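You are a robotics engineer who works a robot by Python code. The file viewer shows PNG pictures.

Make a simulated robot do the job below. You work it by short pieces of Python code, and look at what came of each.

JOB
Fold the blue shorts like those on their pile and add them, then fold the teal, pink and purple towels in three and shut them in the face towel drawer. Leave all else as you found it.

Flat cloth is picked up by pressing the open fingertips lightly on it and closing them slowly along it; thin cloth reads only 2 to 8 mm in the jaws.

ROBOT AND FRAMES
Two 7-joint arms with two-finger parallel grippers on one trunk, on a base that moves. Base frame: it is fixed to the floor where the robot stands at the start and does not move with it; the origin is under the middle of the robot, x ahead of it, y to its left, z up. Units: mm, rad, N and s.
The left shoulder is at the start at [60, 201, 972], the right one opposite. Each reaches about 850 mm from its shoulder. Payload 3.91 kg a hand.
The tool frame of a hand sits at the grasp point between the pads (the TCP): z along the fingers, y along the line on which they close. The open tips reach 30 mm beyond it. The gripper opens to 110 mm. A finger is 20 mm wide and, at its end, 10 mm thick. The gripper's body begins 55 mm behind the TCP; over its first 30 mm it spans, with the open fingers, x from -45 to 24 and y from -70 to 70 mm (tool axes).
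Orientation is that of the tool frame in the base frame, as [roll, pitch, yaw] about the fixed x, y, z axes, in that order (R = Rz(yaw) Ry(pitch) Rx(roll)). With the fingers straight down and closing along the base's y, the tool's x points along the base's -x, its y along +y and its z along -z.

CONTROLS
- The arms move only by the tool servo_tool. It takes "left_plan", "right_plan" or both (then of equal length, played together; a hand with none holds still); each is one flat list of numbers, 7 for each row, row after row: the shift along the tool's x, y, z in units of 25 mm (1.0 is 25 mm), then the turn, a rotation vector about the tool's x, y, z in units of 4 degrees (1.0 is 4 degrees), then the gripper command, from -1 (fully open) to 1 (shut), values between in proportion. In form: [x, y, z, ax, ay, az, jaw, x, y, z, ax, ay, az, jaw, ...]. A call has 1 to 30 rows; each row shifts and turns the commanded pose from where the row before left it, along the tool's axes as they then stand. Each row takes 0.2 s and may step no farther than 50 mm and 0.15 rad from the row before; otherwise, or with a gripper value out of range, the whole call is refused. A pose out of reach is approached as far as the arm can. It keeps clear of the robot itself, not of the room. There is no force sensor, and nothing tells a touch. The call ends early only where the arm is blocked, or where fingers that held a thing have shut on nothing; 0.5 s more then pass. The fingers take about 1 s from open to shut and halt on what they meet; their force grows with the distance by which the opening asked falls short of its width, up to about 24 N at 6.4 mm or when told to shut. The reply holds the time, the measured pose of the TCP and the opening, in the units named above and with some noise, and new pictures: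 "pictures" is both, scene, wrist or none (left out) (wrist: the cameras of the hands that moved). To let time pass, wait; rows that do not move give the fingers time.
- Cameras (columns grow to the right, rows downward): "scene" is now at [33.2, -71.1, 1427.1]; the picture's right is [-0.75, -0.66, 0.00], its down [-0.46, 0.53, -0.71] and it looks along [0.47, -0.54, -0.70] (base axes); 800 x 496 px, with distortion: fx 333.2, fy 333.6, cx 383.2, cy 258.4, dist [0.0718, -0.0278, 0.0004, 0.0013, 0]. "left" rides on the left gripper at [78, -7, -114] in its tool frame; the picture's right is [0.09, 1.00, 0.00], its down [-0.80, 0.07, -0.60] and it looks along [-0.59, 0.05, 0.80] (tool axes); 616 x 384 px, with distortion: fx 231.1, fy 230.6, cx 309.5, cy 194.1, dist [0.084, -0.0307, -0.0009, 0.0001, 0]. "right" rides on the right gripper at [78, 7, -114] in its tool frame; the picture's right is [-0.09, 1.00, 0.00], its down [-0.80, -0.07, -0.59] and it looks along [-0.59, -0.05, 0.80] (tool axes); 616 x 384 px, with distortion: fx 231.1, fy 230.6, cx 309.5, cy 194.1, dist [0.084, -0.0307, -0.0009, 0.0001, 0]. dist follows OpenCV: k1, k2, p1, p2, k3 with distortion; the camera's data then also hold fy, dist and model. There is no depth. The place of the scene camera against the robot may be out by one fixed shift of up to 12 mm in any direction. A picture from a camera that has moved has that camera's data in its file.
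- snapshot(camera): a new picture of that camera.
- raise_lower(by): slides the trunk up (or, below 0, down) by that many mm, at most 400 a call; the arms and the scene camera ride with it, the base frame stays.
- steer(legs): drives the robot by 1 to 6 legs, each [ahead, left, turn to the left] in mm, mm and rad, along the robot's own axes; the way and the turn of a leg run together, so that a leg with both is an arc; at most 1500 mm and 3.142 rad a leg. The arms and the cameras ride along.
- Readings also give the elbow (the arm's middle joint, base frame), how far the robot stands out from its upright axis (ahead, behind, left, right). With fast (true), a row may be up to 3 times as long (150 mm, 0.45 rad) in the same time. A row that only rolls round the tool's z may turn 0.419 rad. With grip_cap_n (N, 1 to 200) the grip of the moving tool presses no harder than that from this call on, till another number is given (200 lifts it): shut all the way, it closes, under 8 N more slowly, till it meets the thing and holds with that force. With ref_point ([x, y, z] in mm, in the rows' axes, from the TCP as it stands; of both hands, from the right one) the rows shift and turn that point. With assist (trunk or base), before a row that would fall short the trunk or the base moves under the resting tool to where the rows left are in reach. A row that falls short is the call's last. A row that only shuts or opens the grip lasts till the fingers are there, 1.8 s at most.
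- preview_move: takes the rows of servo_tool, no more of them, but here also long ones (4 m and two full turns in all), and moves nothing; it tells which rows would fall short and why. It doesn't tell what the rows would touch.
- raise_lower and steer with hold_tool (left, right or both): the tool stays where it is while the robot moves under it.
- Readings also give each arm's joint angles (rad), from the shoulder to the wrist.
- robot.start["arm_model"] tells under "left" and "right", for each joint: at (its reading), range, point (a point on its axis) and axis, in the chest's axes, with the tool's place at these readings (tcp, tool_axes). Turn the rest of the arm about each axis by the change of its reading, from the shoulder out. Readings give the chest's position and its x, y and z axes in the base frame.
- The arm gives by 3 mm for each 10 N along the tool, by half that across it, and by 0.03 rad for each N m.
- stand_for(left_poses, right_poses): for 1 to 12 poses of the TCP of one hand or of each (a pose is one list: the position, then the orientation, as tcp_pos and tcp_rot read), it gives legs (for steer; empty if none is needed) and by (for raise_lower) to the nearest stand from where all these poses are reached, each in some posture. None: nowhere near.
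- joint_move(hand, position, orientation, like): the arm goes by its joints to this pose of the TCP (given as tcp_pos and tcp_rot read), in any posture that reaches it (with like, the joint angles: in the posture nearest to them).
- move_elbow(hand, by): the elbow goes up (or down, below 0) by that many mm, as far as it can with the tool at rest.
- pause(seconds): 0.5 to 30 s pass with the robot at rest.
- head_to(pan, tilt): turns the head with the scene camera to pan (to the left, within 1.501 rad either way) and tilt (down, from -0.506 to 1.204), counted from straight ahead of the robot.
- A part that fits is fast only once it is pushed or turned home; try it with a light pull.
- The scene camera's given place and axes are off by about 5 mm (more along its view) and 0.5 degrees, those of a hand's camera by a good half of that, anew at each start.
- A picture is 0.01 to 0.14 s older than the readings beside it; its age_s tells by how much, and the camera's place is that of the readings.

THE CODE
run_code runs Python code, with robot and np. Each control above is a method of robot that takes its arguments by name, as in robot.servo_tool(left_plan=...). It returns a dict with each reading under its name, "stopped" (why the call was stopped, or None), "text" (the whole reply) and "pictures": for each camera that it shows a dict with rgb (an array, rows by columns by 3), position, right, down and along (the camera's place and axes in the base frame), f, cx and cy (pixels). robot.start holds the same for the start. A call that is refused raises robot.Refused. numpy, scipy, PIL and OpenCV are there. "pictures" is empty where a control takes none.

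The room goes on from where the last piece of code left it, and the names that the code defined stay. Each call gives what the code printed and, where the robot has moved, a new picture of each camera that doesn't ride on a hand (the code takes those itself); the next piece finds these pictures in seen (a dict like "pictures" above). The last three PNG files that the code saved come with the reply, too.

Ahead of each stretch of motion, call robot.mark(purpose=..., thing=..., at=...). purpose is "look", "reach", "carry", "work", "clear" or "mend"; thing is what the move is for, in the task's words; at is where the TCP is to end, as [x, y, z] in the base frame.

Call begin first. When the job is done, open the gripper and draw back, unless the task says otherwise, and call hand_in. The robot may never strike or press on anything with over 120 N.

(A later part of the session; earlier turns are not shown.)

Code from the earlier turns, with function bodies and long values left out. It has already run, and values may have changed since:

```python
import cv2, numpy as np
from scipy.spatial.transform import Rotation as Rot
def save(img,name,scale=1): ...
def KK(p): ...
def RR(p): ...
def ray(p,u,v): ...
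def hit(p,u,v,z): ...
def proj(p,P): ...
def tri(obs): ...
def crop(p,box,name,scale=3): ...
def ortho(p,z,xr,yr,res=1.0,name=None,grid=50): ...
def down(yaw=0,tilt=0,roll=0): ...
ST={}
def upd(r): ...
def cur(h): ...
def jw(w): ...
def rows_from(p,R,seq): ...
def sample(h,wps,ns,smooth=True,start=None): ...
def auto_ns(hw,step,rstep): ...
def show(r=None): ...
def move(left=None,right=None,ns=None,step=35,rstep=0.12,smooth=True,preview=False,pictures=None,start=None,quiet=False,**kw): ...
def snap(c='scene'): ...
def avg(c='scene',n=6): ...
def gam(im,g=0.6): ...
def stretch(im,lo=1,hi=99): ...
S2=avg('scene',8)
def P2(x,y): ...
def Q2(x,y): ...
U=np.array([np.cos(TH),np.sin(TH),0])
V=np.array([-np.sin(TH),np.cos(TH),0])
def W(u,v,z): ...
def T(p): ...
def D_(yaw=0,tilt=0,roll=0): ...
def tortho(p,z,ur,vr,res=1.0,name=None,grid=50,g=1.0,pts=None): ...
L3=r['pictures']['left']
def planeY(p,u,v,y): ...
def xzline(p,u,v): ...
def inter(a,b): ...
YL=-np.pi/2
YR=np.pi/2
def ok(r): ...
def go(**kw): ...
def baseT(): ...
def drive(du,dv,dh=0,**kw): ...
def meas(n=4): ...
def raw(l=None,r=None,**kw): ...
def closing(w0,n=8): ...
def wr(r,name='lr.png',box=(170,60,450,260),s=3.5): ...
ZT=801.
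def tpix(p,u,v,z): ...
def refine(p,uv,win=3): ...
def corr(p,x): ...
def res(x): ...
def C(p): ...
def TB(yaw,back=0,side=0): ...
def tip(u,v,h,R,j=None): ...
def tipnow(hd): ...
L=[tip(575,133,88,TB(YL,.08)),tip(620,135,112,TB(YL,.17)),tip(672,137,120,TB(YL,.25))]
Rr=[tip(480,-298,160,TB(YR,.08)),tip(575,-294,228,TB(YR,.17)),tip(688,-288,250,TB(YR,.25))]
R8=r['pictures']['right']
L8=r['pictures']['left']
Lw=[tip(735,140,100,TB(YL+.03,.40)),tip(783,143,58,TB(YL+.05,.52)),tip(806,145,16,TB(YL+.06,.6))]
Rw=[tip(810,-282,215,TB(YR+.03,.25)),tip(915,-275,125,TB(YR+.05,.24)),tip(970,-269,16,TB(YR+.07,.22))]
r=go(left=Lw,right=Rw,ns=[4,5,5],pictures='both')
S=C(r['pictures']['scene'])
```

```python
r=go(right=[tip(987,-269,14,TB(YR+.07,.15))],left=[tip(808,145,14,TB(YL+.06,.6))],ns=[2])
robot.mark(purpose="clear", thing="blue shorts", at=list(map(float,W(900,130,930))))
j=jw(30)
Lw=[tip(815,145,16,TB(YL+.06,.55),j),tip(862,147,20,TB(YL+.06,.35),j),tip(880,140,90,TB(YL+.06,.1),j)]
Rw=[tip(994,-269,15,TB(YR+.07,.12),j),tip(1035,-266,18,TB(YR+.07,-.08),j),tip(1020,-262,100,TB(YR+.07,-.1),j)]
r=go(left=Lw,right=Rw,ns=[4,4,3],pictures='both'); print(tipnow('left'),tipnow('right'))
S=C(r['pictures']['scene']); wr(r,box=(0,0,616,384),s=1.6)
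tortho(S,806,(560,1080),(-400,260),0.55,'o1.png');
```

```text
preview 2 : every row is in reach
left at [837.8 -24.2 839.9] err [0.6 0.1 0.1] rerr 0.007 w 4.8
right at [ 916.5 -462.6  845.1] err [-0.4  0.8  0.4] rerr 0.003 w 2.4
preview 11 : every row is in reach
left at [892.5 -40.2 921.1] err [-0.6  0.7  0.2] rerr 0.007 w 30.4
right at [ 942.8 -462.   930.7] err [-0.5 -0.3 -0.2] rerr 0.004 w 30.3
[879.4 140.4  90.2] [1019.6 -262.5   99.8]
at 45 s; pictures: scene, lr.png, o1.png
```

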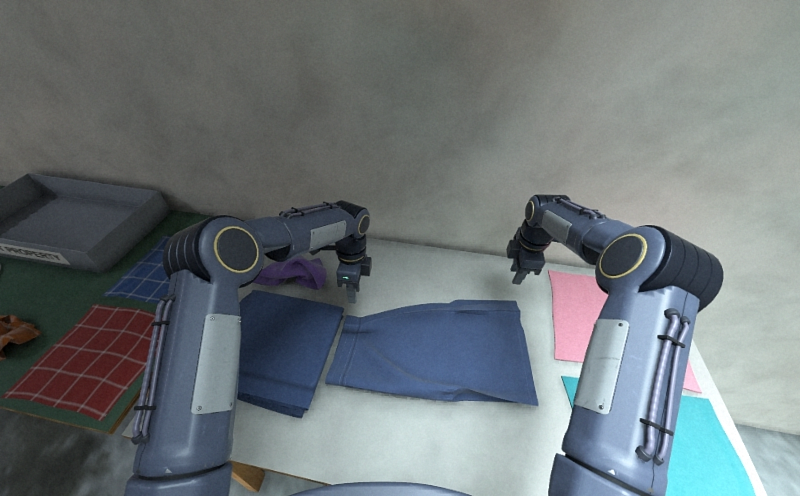

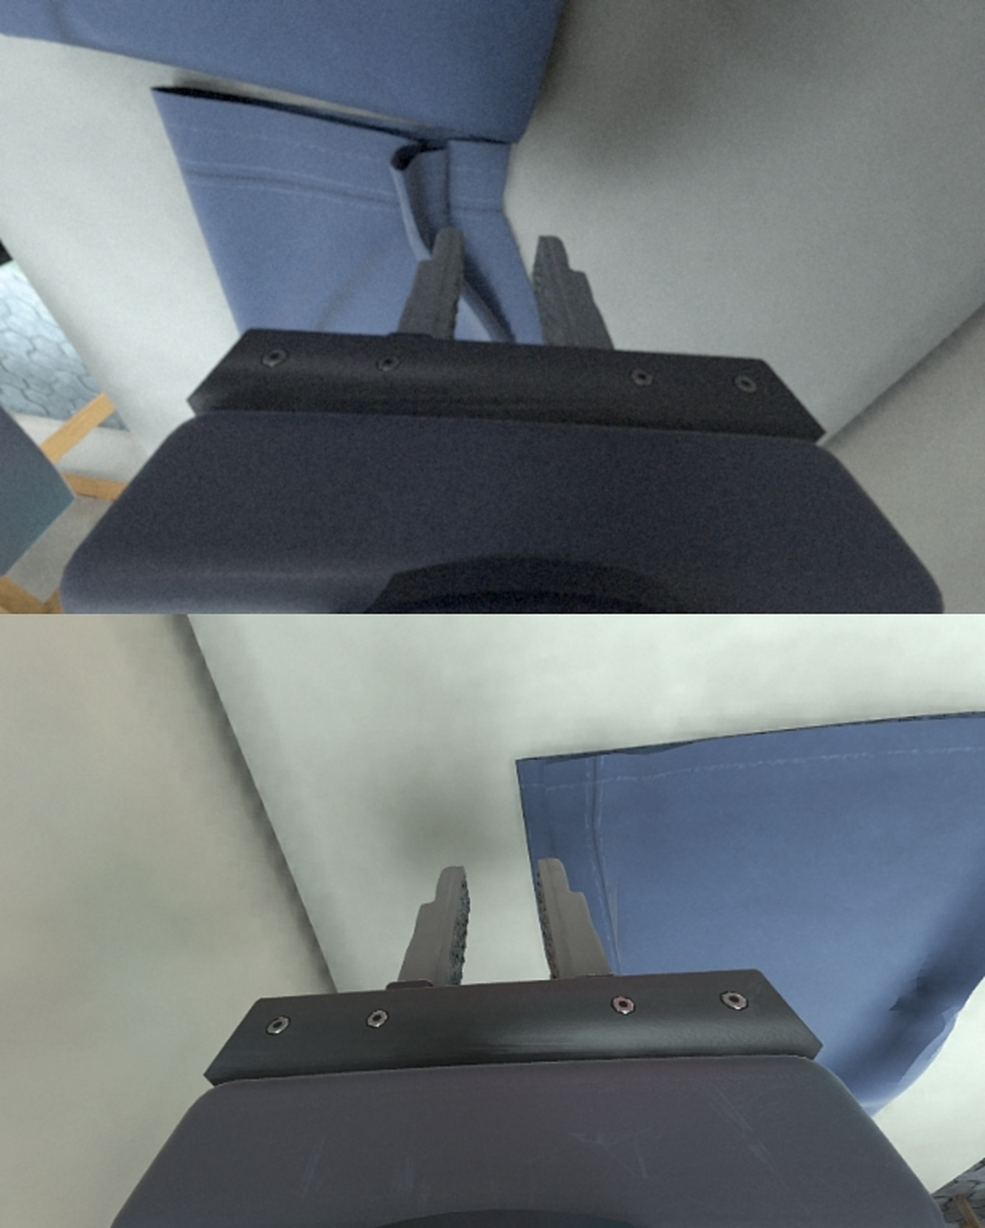

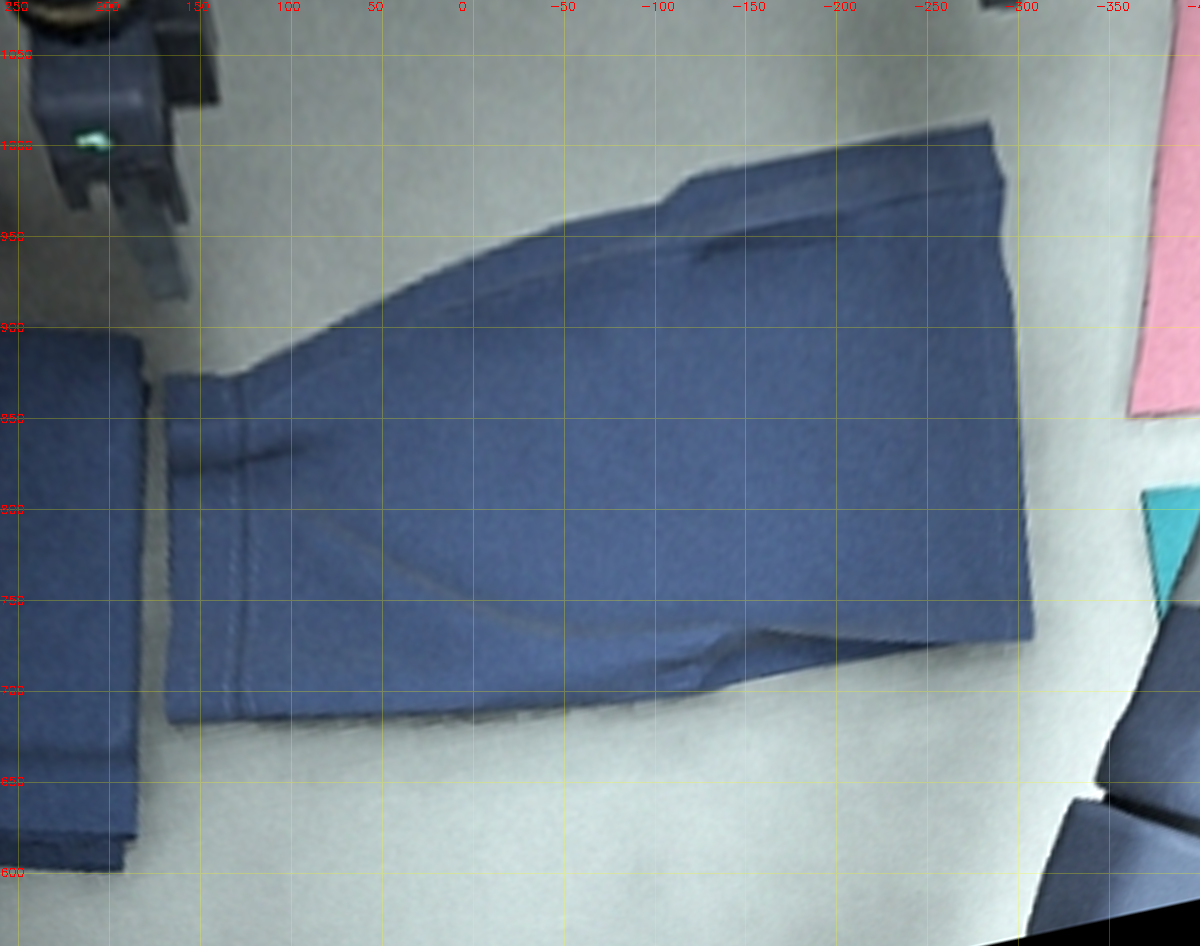

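```python
S=C(avg('scene',6));L9=avg('left',4);R9=avg('right',4)
save(stretch(S['rgb'][285:420,315:550],0.5,70),'a.png',5.5)
save(stretch(L9['rgb'][40:220,80:380],0.5,85),'b.png',4.3)
save(stretch(R9['rgb'][50:320,300:616],0.5,80),'c.png',4)
```

```text
at 45 s; pictures: a.png, b.png, c.png
```

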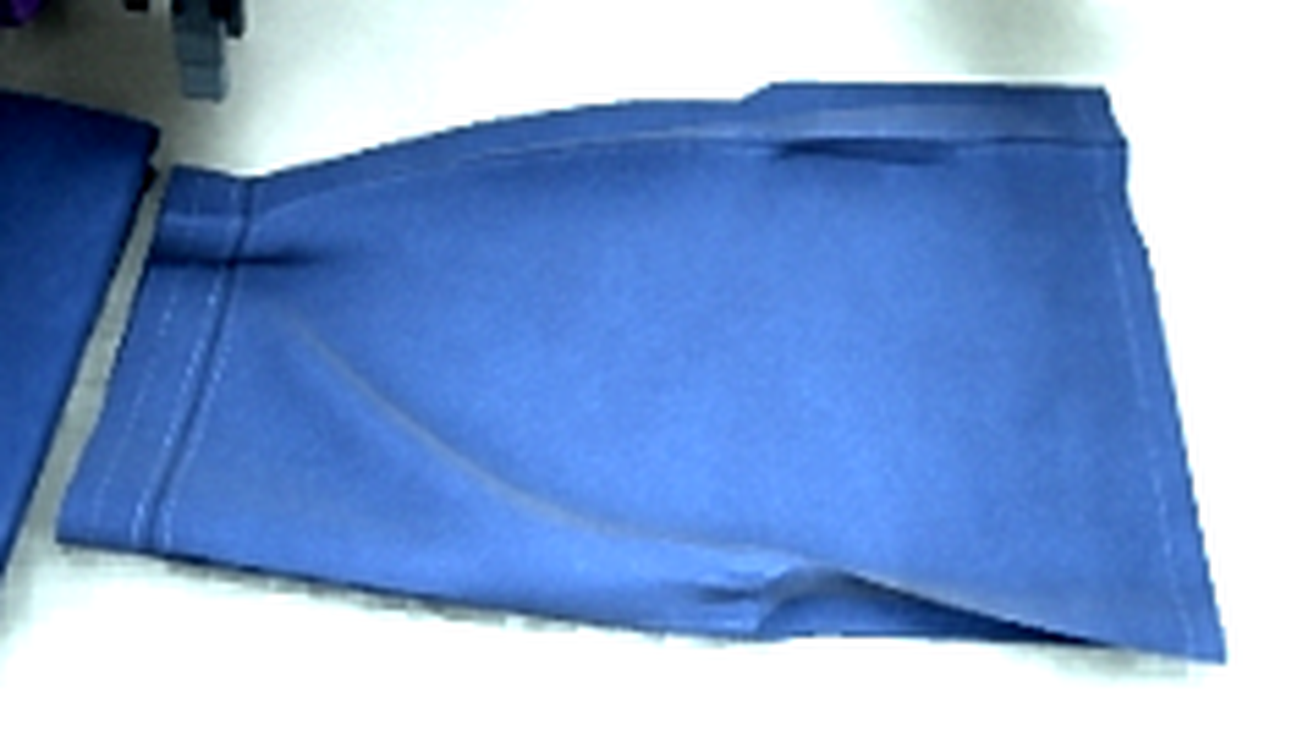

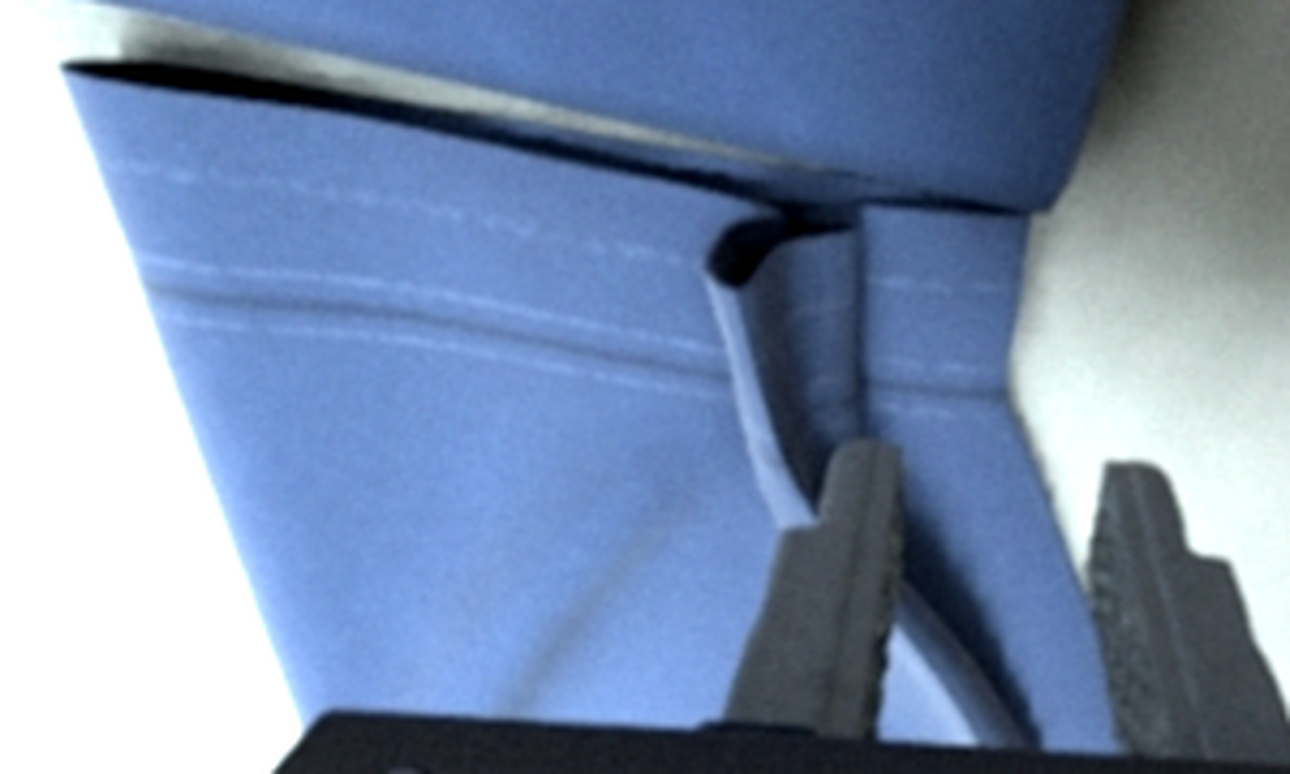

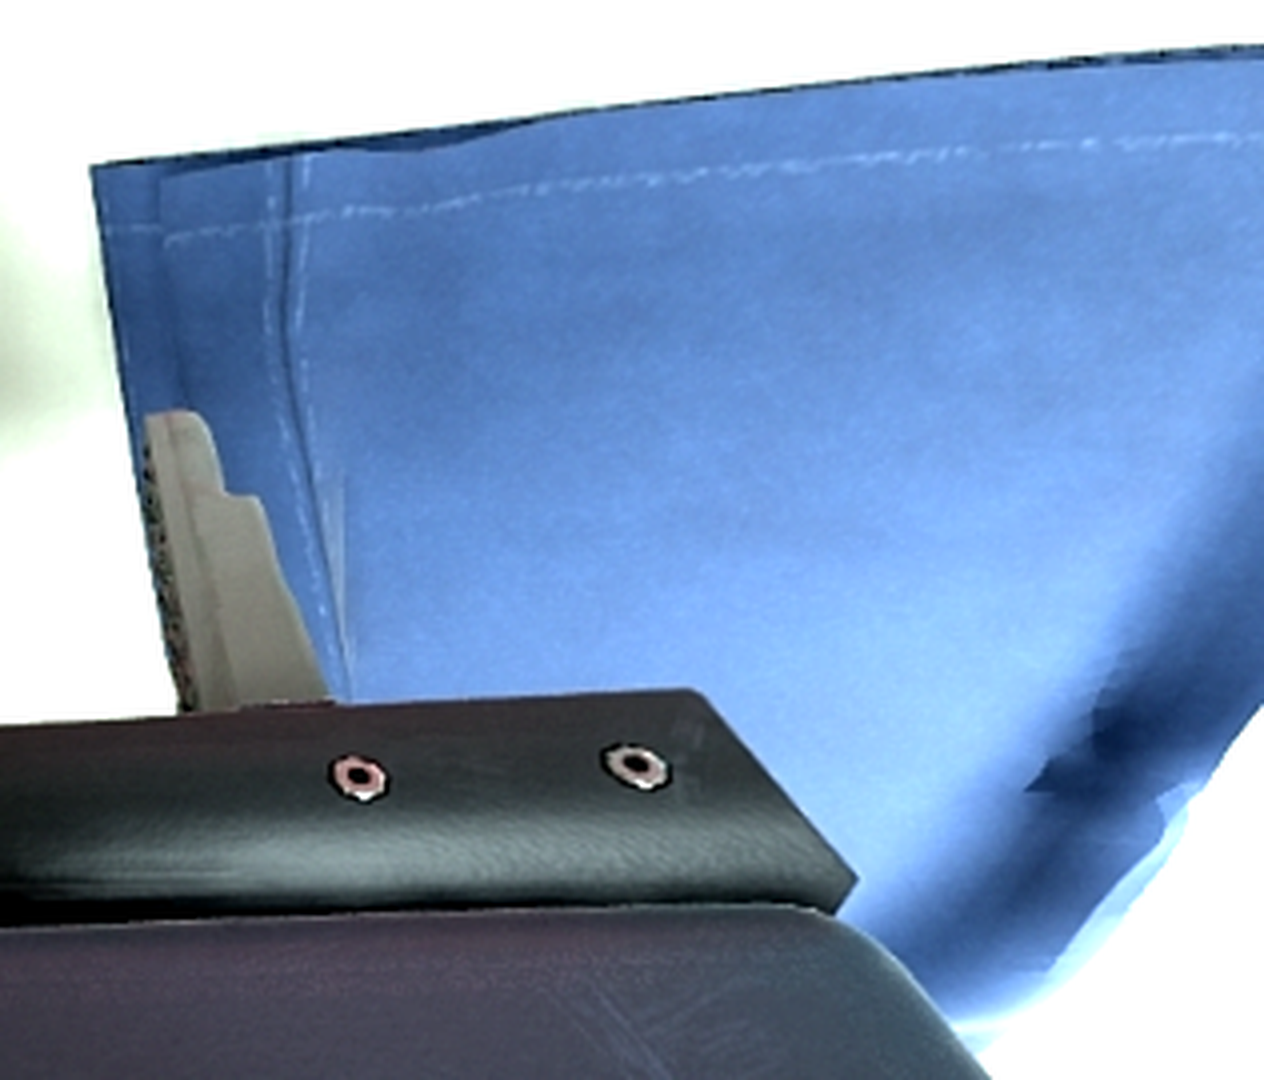

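```python
def sp(x,y): return (315+x/5.5-.5,285+y/5.5-.5)
def lp(x,y): return (80+x/4.3-.5,40+y/4.3-.5)
for nm,s,l in[('apex waist',(58,541),(65,68)),('apex seam',(152,555),(148,290)),('low corner',(173,168),(1030,212)),('low seam end',(247,178),(1005,392)),('stand top',(160,215),(722,278)),('stand base',(150,262),(785,212))]:
    X,e=tri([(S,*sp(*s)),(L9,*lp(*l))]); print(nm,np.round(T(X)-[0,0,ZT],1),e)
print(np.round(T(hit(L9,*lp(862,230),808))))
# base outline and trestle foot
for uv in[(85,52),(100,25),(200,26),(240,55),(252,110),(243,160)]:
    print([np.round(hit(L3,*uv,z)) for z in(265,)])
print('foot',np.round(T(hit(C(S2),296,407,0))),np.round(T(hit(C(S2),301,400,0))))
save(np.ascontiguousarray(gam(S2['rgb'][300:420,220:340],.7)),'a.png',7)
Lw=[tip(838,143,0,TB(YL,.09),jw(66))];Rw=[tip(684,143,0,TB(YR,-.14),jw(44))]
move(left=[tip(838,143,60,TB(YL,.09),jw(66))]+Lw,right=[tip(684,143,100,TB(YR,-.14),jw(44))]+Rw,preview=True)
```

```text
apex waist [680.4 163.2  11.8] [array([ 0.7, -0.1]), array([-1.5, -2. ])]
apex seam [682.2 121.5  13.5] [array([ 1.2, -0.3]), array([-2.3, -2.9])]
low corner [875.4 170.1   1. ] [array([ 0.3, -0.2]), array([-0.4, -1.1])]
low seam end [876.  131.6   3.1] [array([ 0.5, -0.3]), array([-0.8, -1.4])]
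stand top [821.9 157.8  43.4] [array([ 0.3, -0.1]), array([-0.5, -0.9])]
stand base [821.9 163.5   3.3] [array([ 1.3, -0.5]), array([-1.9, -4. ])]
[841. 161. 808.]
[array([-214.,  157.,  265.])]
[array([-142.,  231.,  265.])]
[array([135., 260., 265.])]
[array([241., 203., 265.])]
[array([267.,  43., 265.])]
[array([ 219., -159.,  265.])]
foot [554. 510.   0.] [587. 499.   0.]
preview 19 : every row is in reach
at 45 s; pictures: scene, a.png
```

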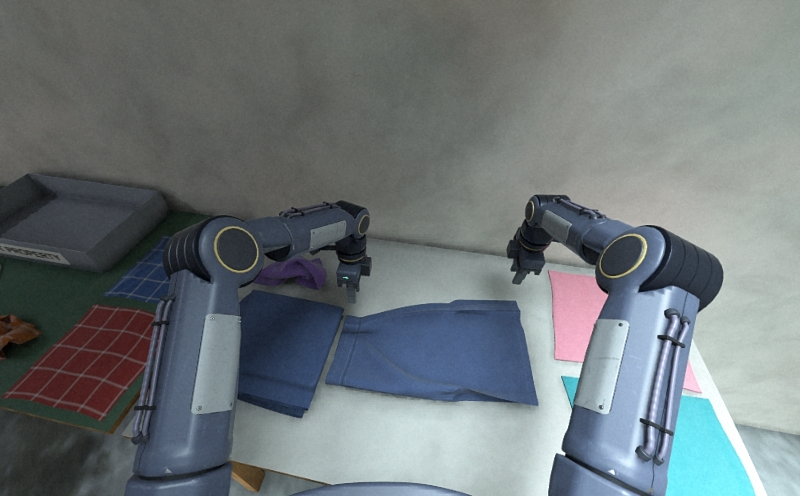

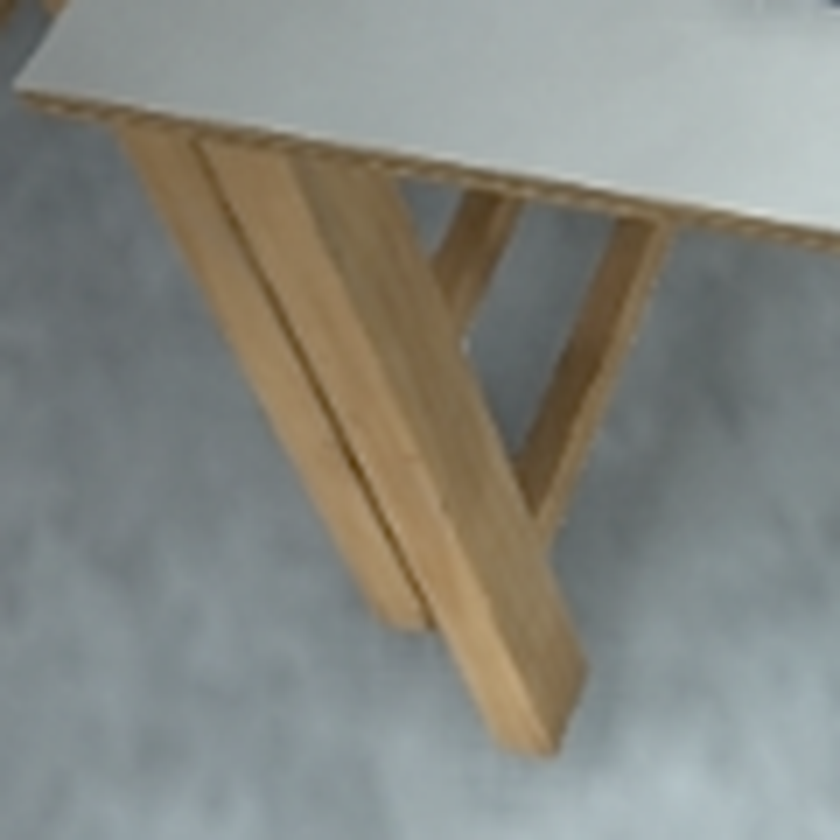

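```python
robot.mark(purpose="reach", thing="blue shorts, waistband", at=list(map(float,W(832,146,832))))
b=baseT()
r=drive(280-b[0],190-b[1],-0.35-b[2],hold_tool='left'); show()
Lw=[tip(834,146,62,TB(YL,.065),jw(88))];Rw=[tip(690,141,62,TB(YR,-.12),jw(46))]
move(left=Lw,right=Rw,preview=True)
```

```text
base(T) [342.905 187.176  -0.353] L [882.4 140.9 921.3] R [ 819.5 -370.8  930.6]
left [892.7 -39.9 921.3] rot [-3.046e+00 -3.000e-03  1.426e+00] w 30.4 elb [787.0, 171.0, 1320.0] q [-0.044, 0.873, 0.105, 1.492, -0.469, 0.963, -0.719]
right [ 727.9 -528.4  930.6] rot [-3.042 -0.009 -2.265] w 30.3 elb [479.0, -346.0, 1263.0] q [0.271, 0.981, 0.068, 0.962, -0.454, 1.052, -1.491]
base [373.6, 114.2, -0.556] trunk [-556.0, 34.0] out [690.0, 290.0, 330.0, 460.0] t 50.6
preview 16 : every row is in reach
at 51 s; pictures: scene
```

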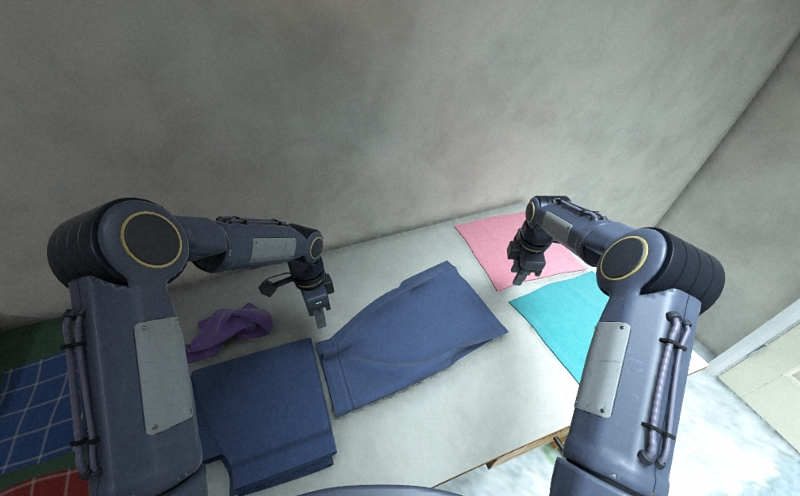

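```python
def drive(du,dv,dh=0,**kw):
    x,y,h=ST['robot x, y, heading']; d=du*U+dv*V; hm=h+dh/2; s=np.sinc(dh/2/np.pi)
    a=(d[0]*np.cos(hm)+d[1]*np.sin(hm))/s; l=(-d[0]*np.sin(hm)+d[1]*np.cos(hm))/s
    r=upd(robot.steer(legs=[[float(a),float(l),float(dh)]],**kw))
    if r['stopped']: print('STOPPED',r['text'])
    print('base(T)',np.round(baseT(),3),'L',tipnow('left'),'R',tipnow('right'))
    return r
def driveto(u,v,h,**kw):
    b=baseT(); return drive(u-b[0],v-b[1],h-b[2],**kw)
Lw=[tip(838,146,70,TB(YL,.065),jw(88)),tip(834,146,55,TB(YL,.065),jw(88))];Rw=[tip(690,70,75,TB(YR,-.12),jw(46)),tip(688,141,45,TB(YR,-.12),jw(46))]
r=go(left=Lw,right=Rw,ns=[12,4],pictures='both'); print(tipnow('left'),tipnow('right')); show()
L10=avg('left',4);R10=avg('right',4)
save(np.vstack([gam(L10['rgb'],.6),gam(R10['rgb'],.9)]),'lr.png',1.7)
```

```text
preview 16 : every row is in reach
Traceback (most recent call last):
  File "code28", line 11, in <module>
    r=go(left=Lw,right=Rw,ns=[12,4],pictures='both'); print(tipnow('left'),tipnow('right')); show()
  File "code14", line 6, in go
    return move(**kw)
  File "code6", line 58, in move
    r=upd(robot.servo_tool(**a,**kw))
          ~~~~~~~~~~~~~~~~^^^^^^^^^^
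Refused: row 1 steps farther than a row can; nothing moved
at 51 s; pictures: scene
```

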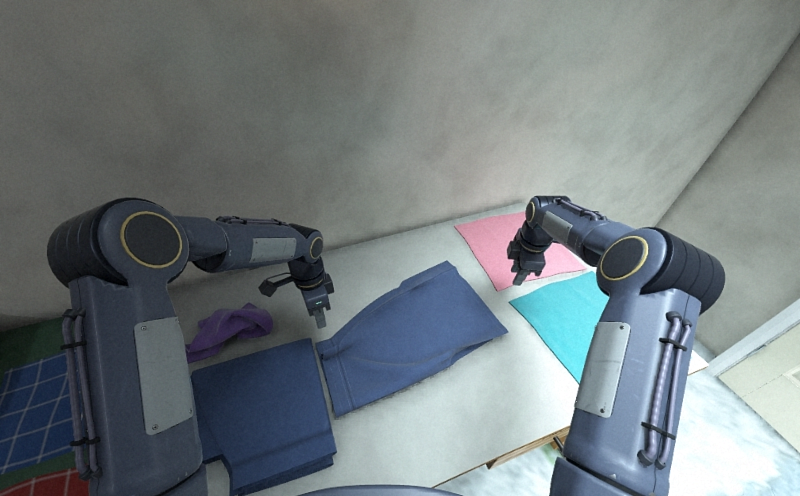

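```python
r=go(left=Lw,right=Rw,ns=[15,4],pictures='both'); print(tipnow('left'),tipnow('right')); show()
L10=avg('left',4);R10=avg('right',4)
save(np.vstack([gam(L10['rgb'],.6),gam(R10['rgb'],.9)]),'lr.png',1.7)
```

```text
preview 19 : every row is in reach
left at [847.9 -25.3 885.9] err [-0.3  0.2 -0. ] rerr 0.007 w 87.6
right at [6.987e+02 3.000e-01 8.754e+02] err [-0.1  0.2 -0.4] rerr 0.004 w 46.2
[833.6 146.1  55. ] [687.8 141.1  44.6]
left [847.9 -25.3 885.9] rot [-3.075e+00  2.000e-03  1.374e+00] w 87.6 elb [781.0, 165.0, 1325.0] q [-0.082, 0.867, 0.065, 1.698, -0.545, 0.761, -0.642]
right [6.987e+02 3.000e-01 8.754e+02] rot [-3.025e+00 -2.000e-03 -1.775e+00] w 46.2 elb [558.0, -90.0, 1353.0] q [-0.777, 0.995, -0.014, 1.948, -0.733, 0.44, -0.471]
base [373.6, 114.2, -0.556] trunk [-556.0, 34.0] out [540.0, 290.0, 320.0, 300.0] t 55.6
at 56 s; pictures: scene, lr.png
```

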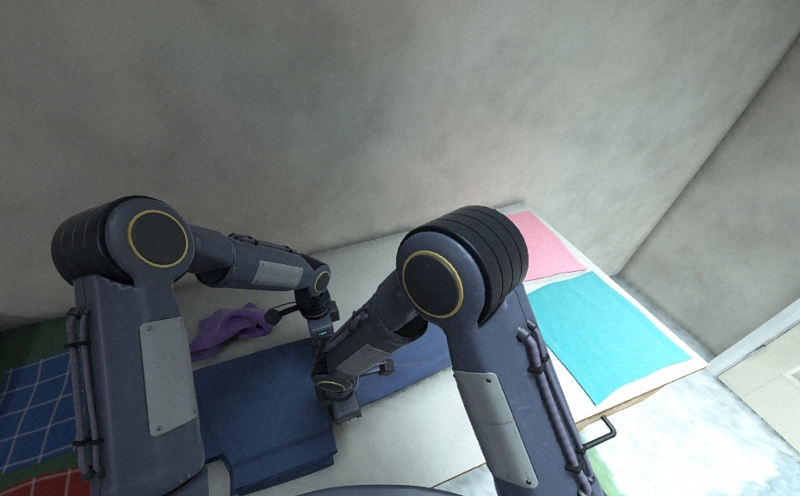

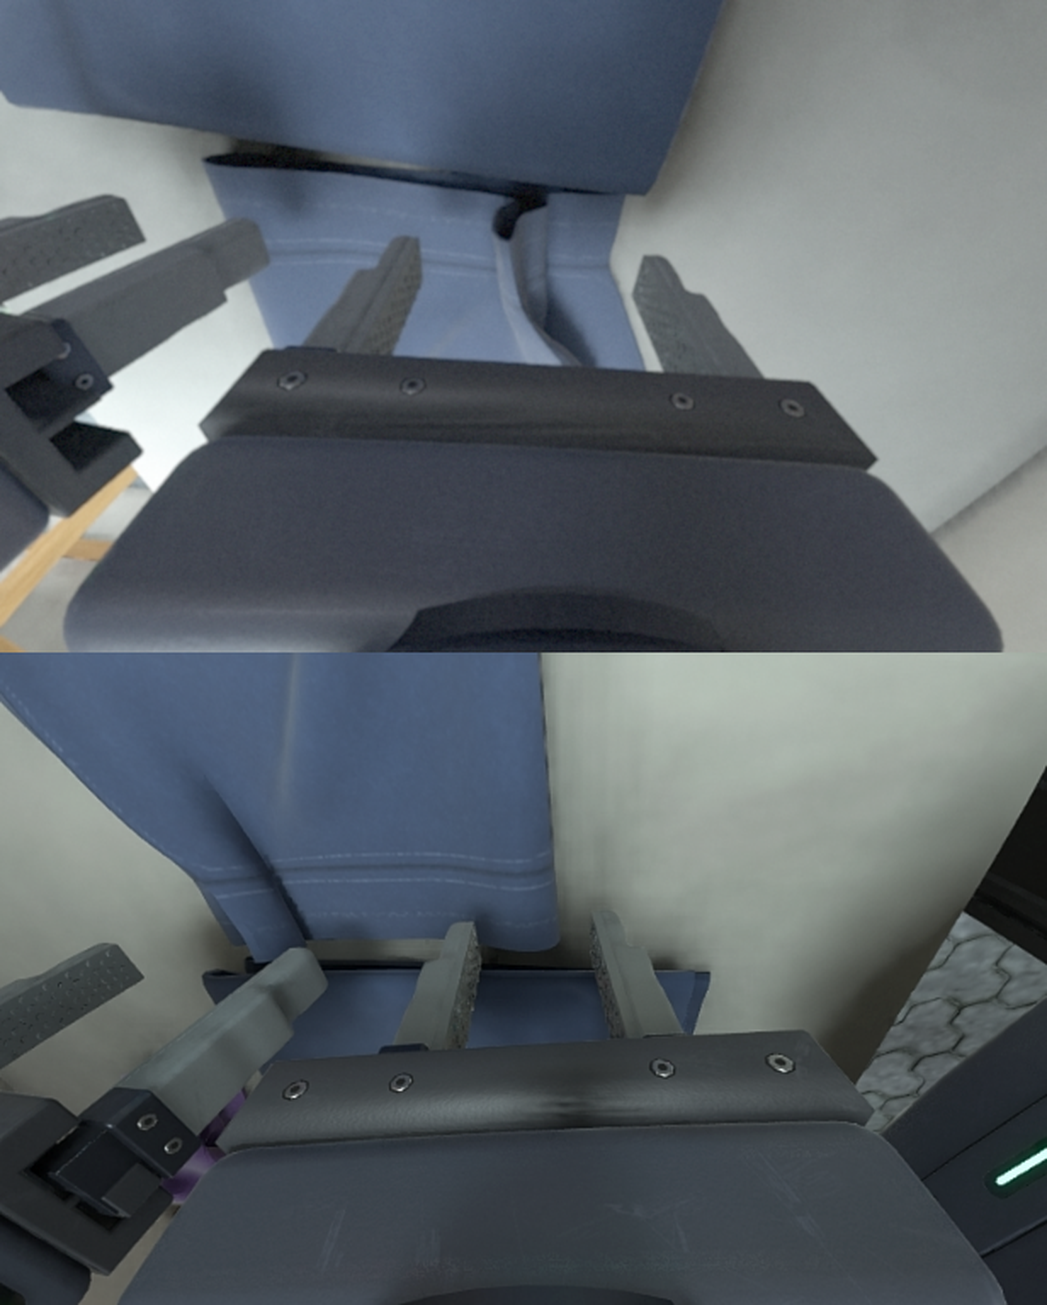

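```python
def l_(x,y): return (x/1.7-.5,y/1.7-.5)
def r_(x,y): return (x/1.7-.5,(y-652.8)/1.7-.5)
for nm,a,b in[('apex',l_(204,161),r_(558,940)),('apex seam',l_(240,258),r_(553,877)),('low corner',l_(624,197),r_(230,943)),('stand',l_(503,236),r_(256,962))]:
    X,e=tri([(L10,*a),(R10,*b)]); print(nm,np.round(T(X)-[0,0,ZT],1),e)
a=tortho(L10,806,(640,920),(60,220),0.3,grid=20,g=.6);b=tortho(R10,812,(640,920),(60,220),0.3,grid=20,g=.8)
save(np.hstack([a,b]),'o1.png')
```

```text
apex [679.5 163.4  11.5] [array([-4.2, -2.5]), array([-2.1, -2.3])]
apex seam [683.  123.1  21.2] [array([-9.5, -5.1]), array([-7.1, -6.7])]
low corner [874.3 168.9   3. ] [array([-1.3, -2.2]), array([-2.5, -0.9])]
stand [821.9 157.9  41.7] [array([-0.4, -0.6]), array([-0.7, -0.3])]
at 56 s; pictures: o1.png
```

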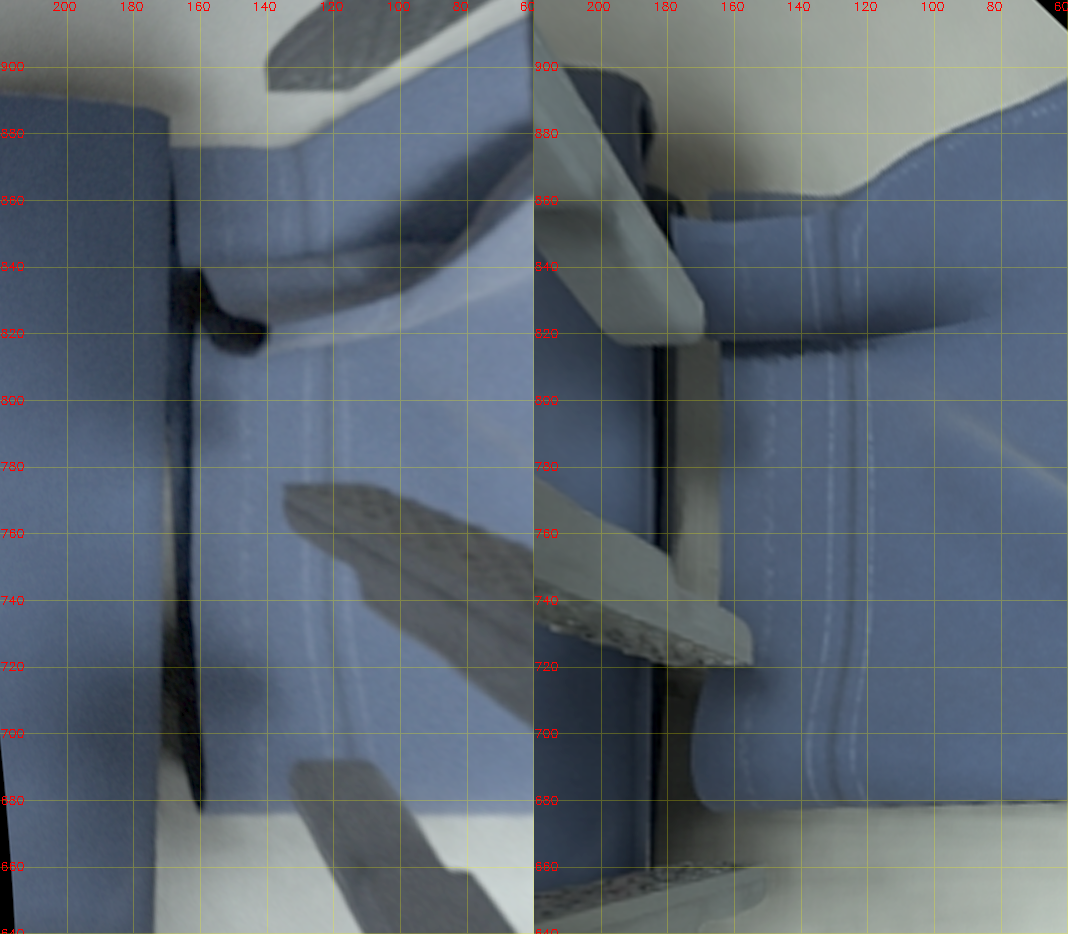

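```python
CMD={}
_move=move
def move(left=None,right=None,preview=False,**kw):
    hw={h:w for h,w in(('left',left),('right',right)) if w is not None}
    st={}
    for h in hw:
        if h in CMD:
            p,R=cur(h)
            if np.linalg.norm(CMD[h][0]-p)<9 and (R.inv()*CMD[h][1]).magnitude()<0.04: st[h]=CMD[h]
    r=_move(left=left,right=right,preview=preview,start=st,**kw)
    if not preview:
        for h,w in hw.items():
            p,R=st.get(h) or (None,None)
            for q in w:
                if q[0] is not None: p=np.array(q[0],float)
                if q[1] is not None: R=q[1]
            if r['stopped'] or p is None: CMD.pop(h,None)
            else: CMD[h]=(p,R if R is not None else cur(h)[1])
    return r
_drive=drive
def drive(*a,**k):
    CMD.clear(); return _drive(*a,**k)
RL=TB(YL,.065);RRt=TB(YR,-.11)
r=go(left=[tip(837,146,12,RL,jw(88)),tip(837,146,1,RL)],right=[tip(696,142,12,RRt,jw(50)),tip(696,142,1,RRt)],ns=[3,3],pictures='wrist')
print(tipnow('left'),tipnow('right')); wr(r,box=(130,50,490,250),s=3)
```

```text
preview 6 : every row is in reach
left at [851.3 -26.1 833.4] err [0.1 0.  1.5] rerr 0.005 w 87.7
right at [ 7.066e+02 -6.000e-01  8.335e+02] err [-0.5 -0.   1.7] rerr 0.006 w 50.3
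[837.1 146.    2.5] [695.7 141.9   2.7]
at 57 s; pictures: scene, lr.png
```

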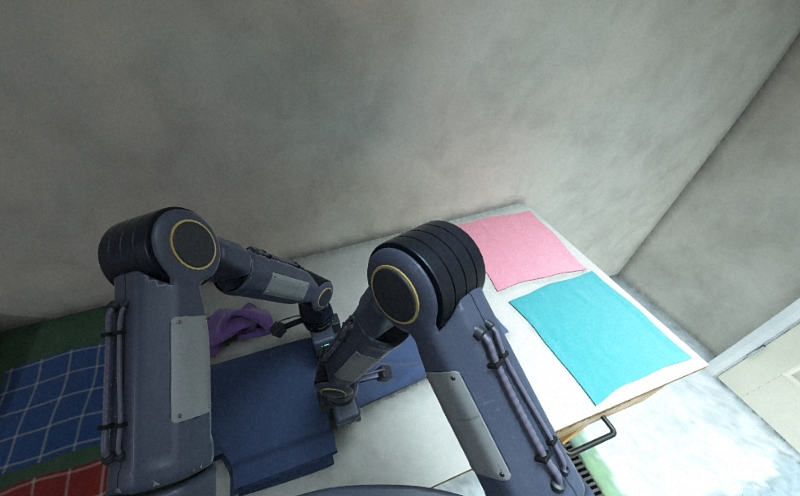

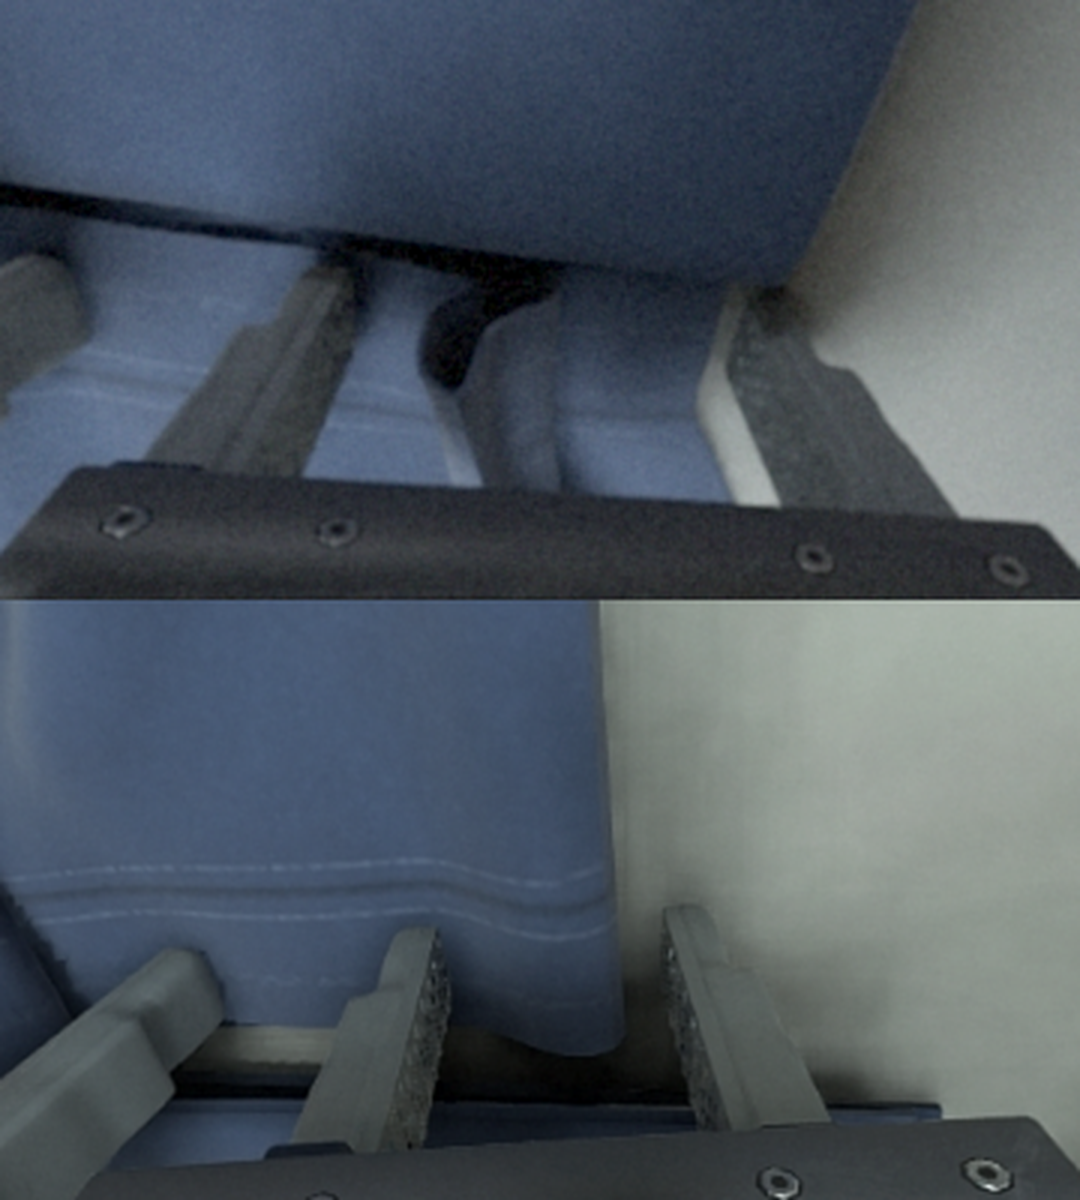

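```python
l=[[0,0,0.1/25,0,0,0,j] for j in np.linspace(jw(88),jw(40),7)[1:]]
rr=[[0,0,0.1/25,0,0,0,j] for j in np.linspace(jw(50),jw(24),7)[1:]]
r=raw(l,rr,pictures='wrist'); 
for h in CMD: CMD[h]=(CMD[h][0]-[0,0,0.6],CMD[h][1])
r={'pictures':{'left':avg('left',4),'right':avg('right',2)}}
def wr(r,name='lr.png',box=(170,60,450,260),s=3.5):
    ims=[]
    for h,g in(('left',.55),('right',.75)):
        if h in r['pictures']: ims.append(gam(r['pictures'][h]['rgb'][box[1]:box[3],box[0]:box[2]],g))
    save(np.vstack(ims),name,s)
wr(r,box=(160,80,460,240),s=4)
```

```text
L [838.3 145.3 833.7] 40.6 R [694.4 142.2 833.8] 22.8 t 60.4
at 60 s; pictures: scene, lr.png
```

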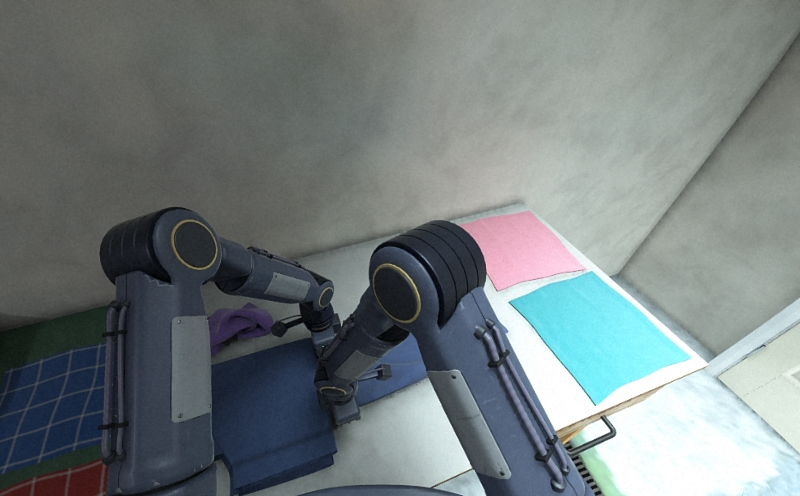

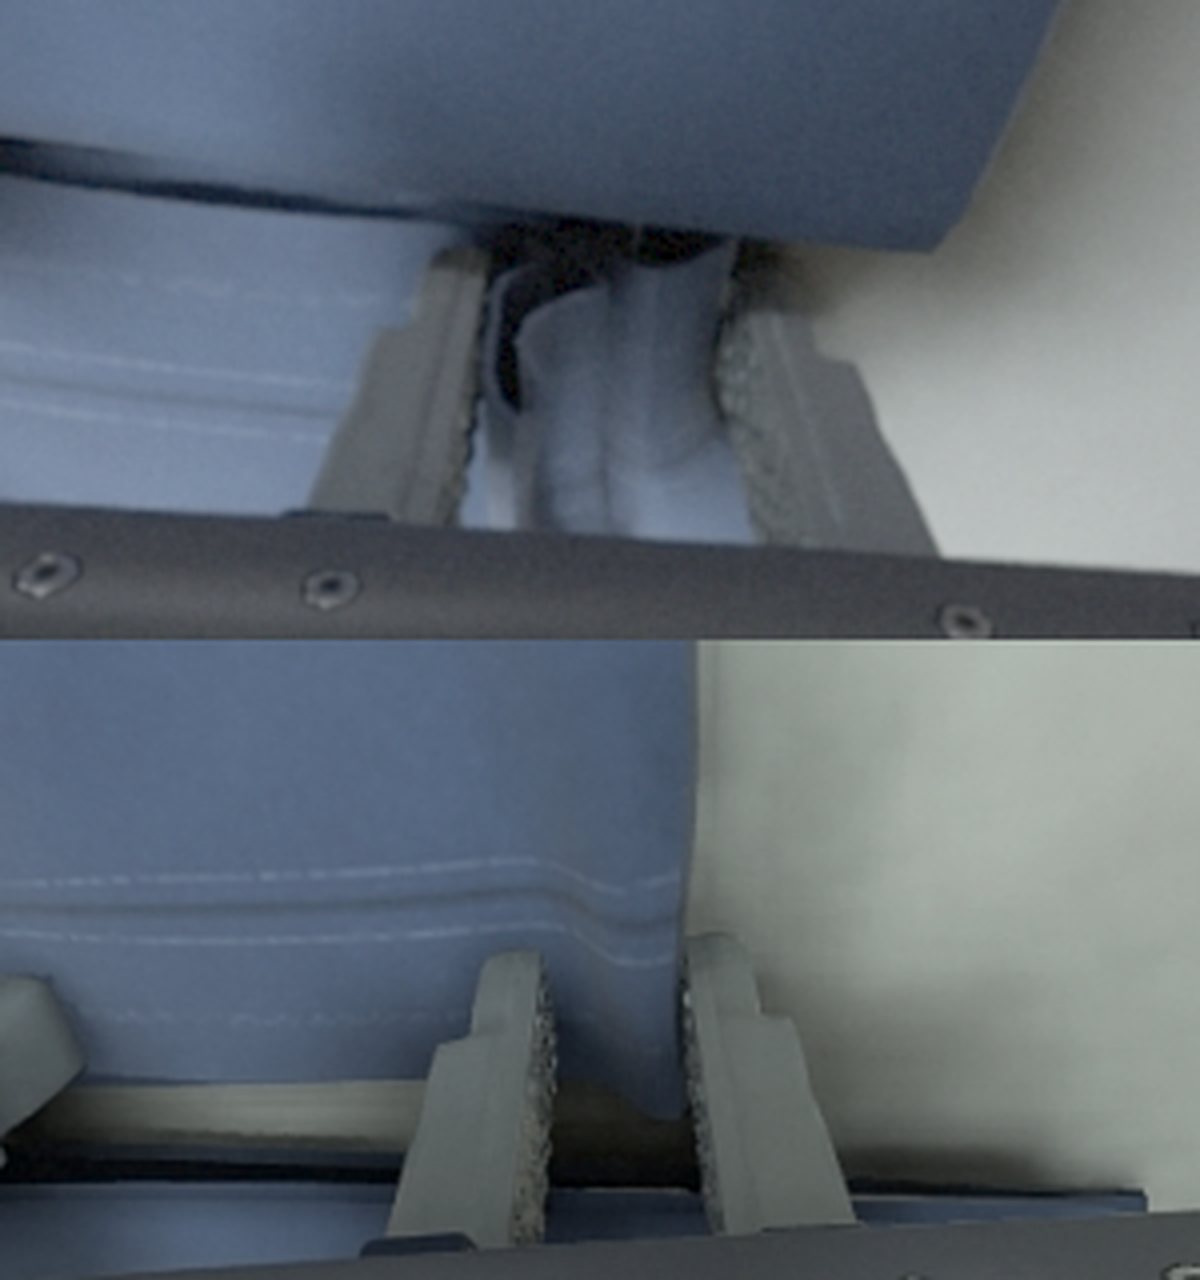

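```python
r=raw(closing(40,6),closing(24,6))
r={'pictures':{'left':avg('left',4),'right':avg('right',2)}}
wr(r,box=(160,80,460,240),s=4)
```

```text
STOPPED t: 61.6
left_tcp_pos: [849.2, -26.2, 834.9]
left_tcp_rot: [-3.058, 0.005, 1.358]
left_gripper_width: 33.0
left_joint angles: [-0.052, 0.993, 0.045, 1.656, -0.571, 0.681, -0.654]
left_elbow: [800.0, 146.0, 1291.0]
right_tcp_pos: [709.5, -0.9, 834.7]
right_tcp_rot: [-3.014, 0.004, -1.771]
right_gripper_width: 19.2
right_joint angles: [-0.791, 1.119, -0.077, 1.897, -0.775, 0.335, -0.436]
right_elbow: [583.0, -72.0, 1325.0]
left joints allow a turn about the tool's z of: [2.793, -3.84]
right joints allow a turn about the tool's z of: [5.061, -2.967]
trunk travel left (down, up): [-556.0, 34.0]
robot x, y, heading: [373.6, 114.2, -0.556]
stands out: [550.0, 290.0, 320.0, 300.0]
chest position: [378.7, 113.9, 1112.1]
chest axes: [[0.8487, -0.5288, -0.0019], [0.5288, 0.8487, -0.0006], [0.0019, -0.0005, 1.0]]
head pan, tilt: [0.0, 0.801]
stopped in row 1 (left hand): the held thing left the tool; the commanded pose is now the measured one
L [837.  145.5 834.9] 33.0 R [695.1 142.2 834.7] 19.2 t 61.6
at 62 s; pictures: scene, lr.png
```

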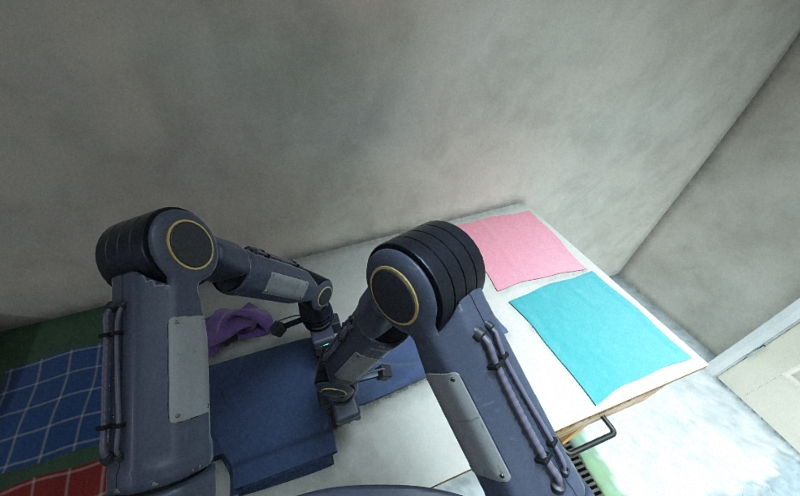

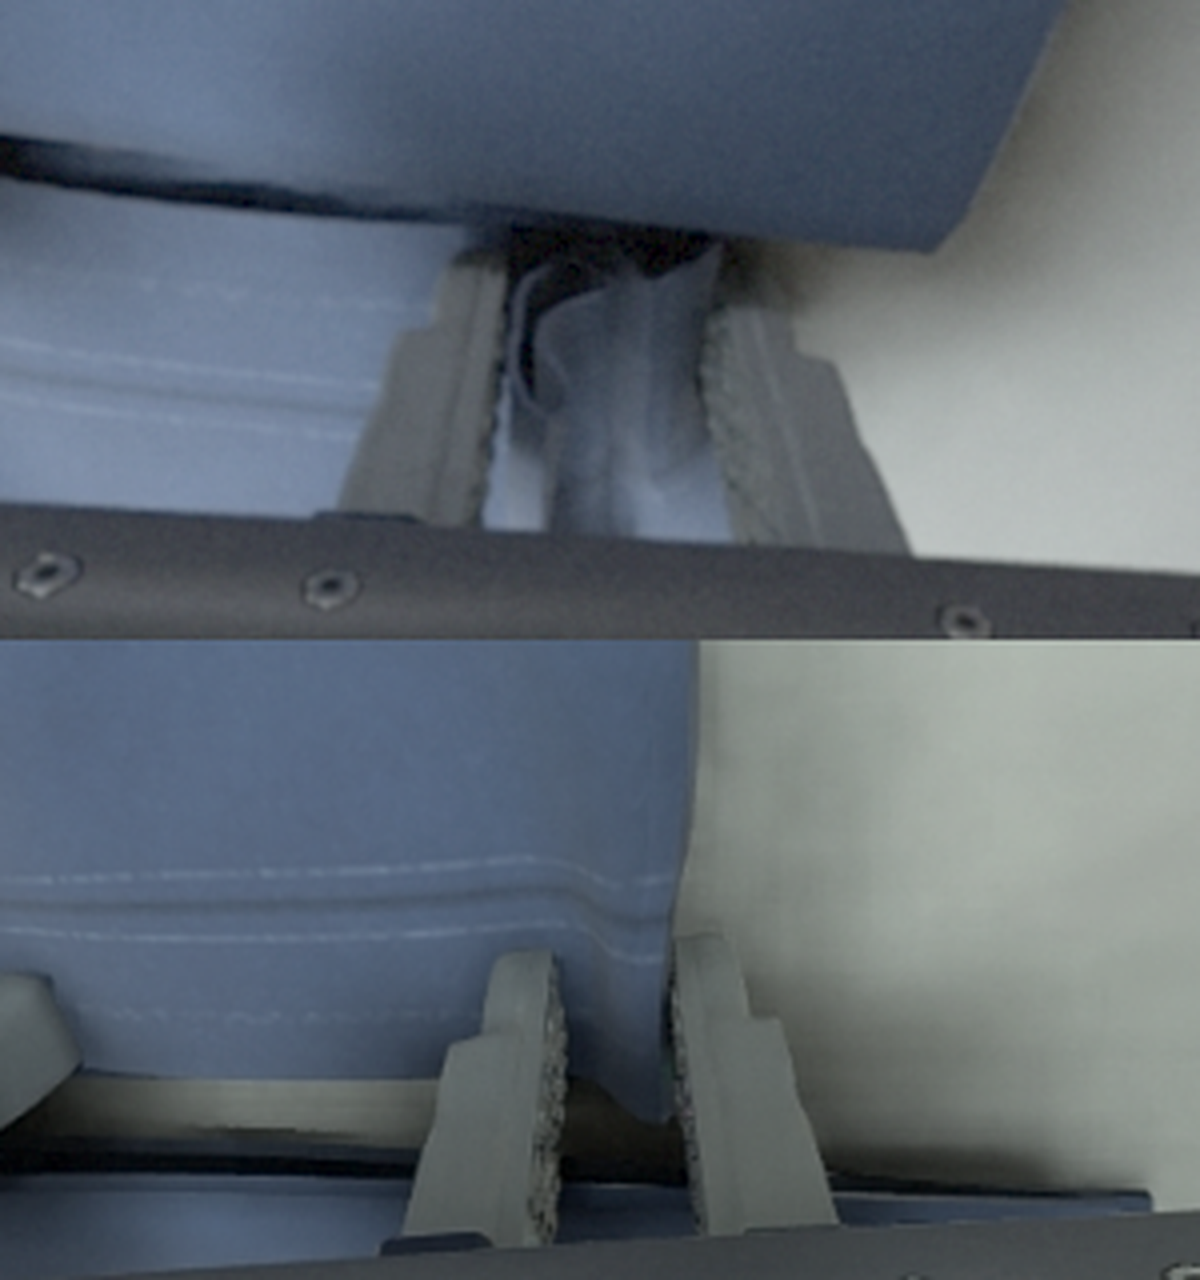

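```python
CMD.clear()
c0={h:cur(h) for h in('left','right')}
l=closing(33,5);rr=closing(19,5)
l[0][2]=2.2/25;rr[0][2]=2.2/25
r=raw(l,rr)
if not r['stopped']:
    for h in c0: CMD[h]=(c0[h][0]+2.2*c0[h][1].apply([0,0,1]),c0[h][1])
r={'pictures':{'left':avg('left',4),'right':avg('right',2)}}
wr(r,box=(160,80,460,240),s=4)
```

```text
L [835.8 144.7 834.8] 7.1 R [696.2 142.6 836. ] 6.6 t 64.1
at 64 s; pictures: scene, lr.png
```

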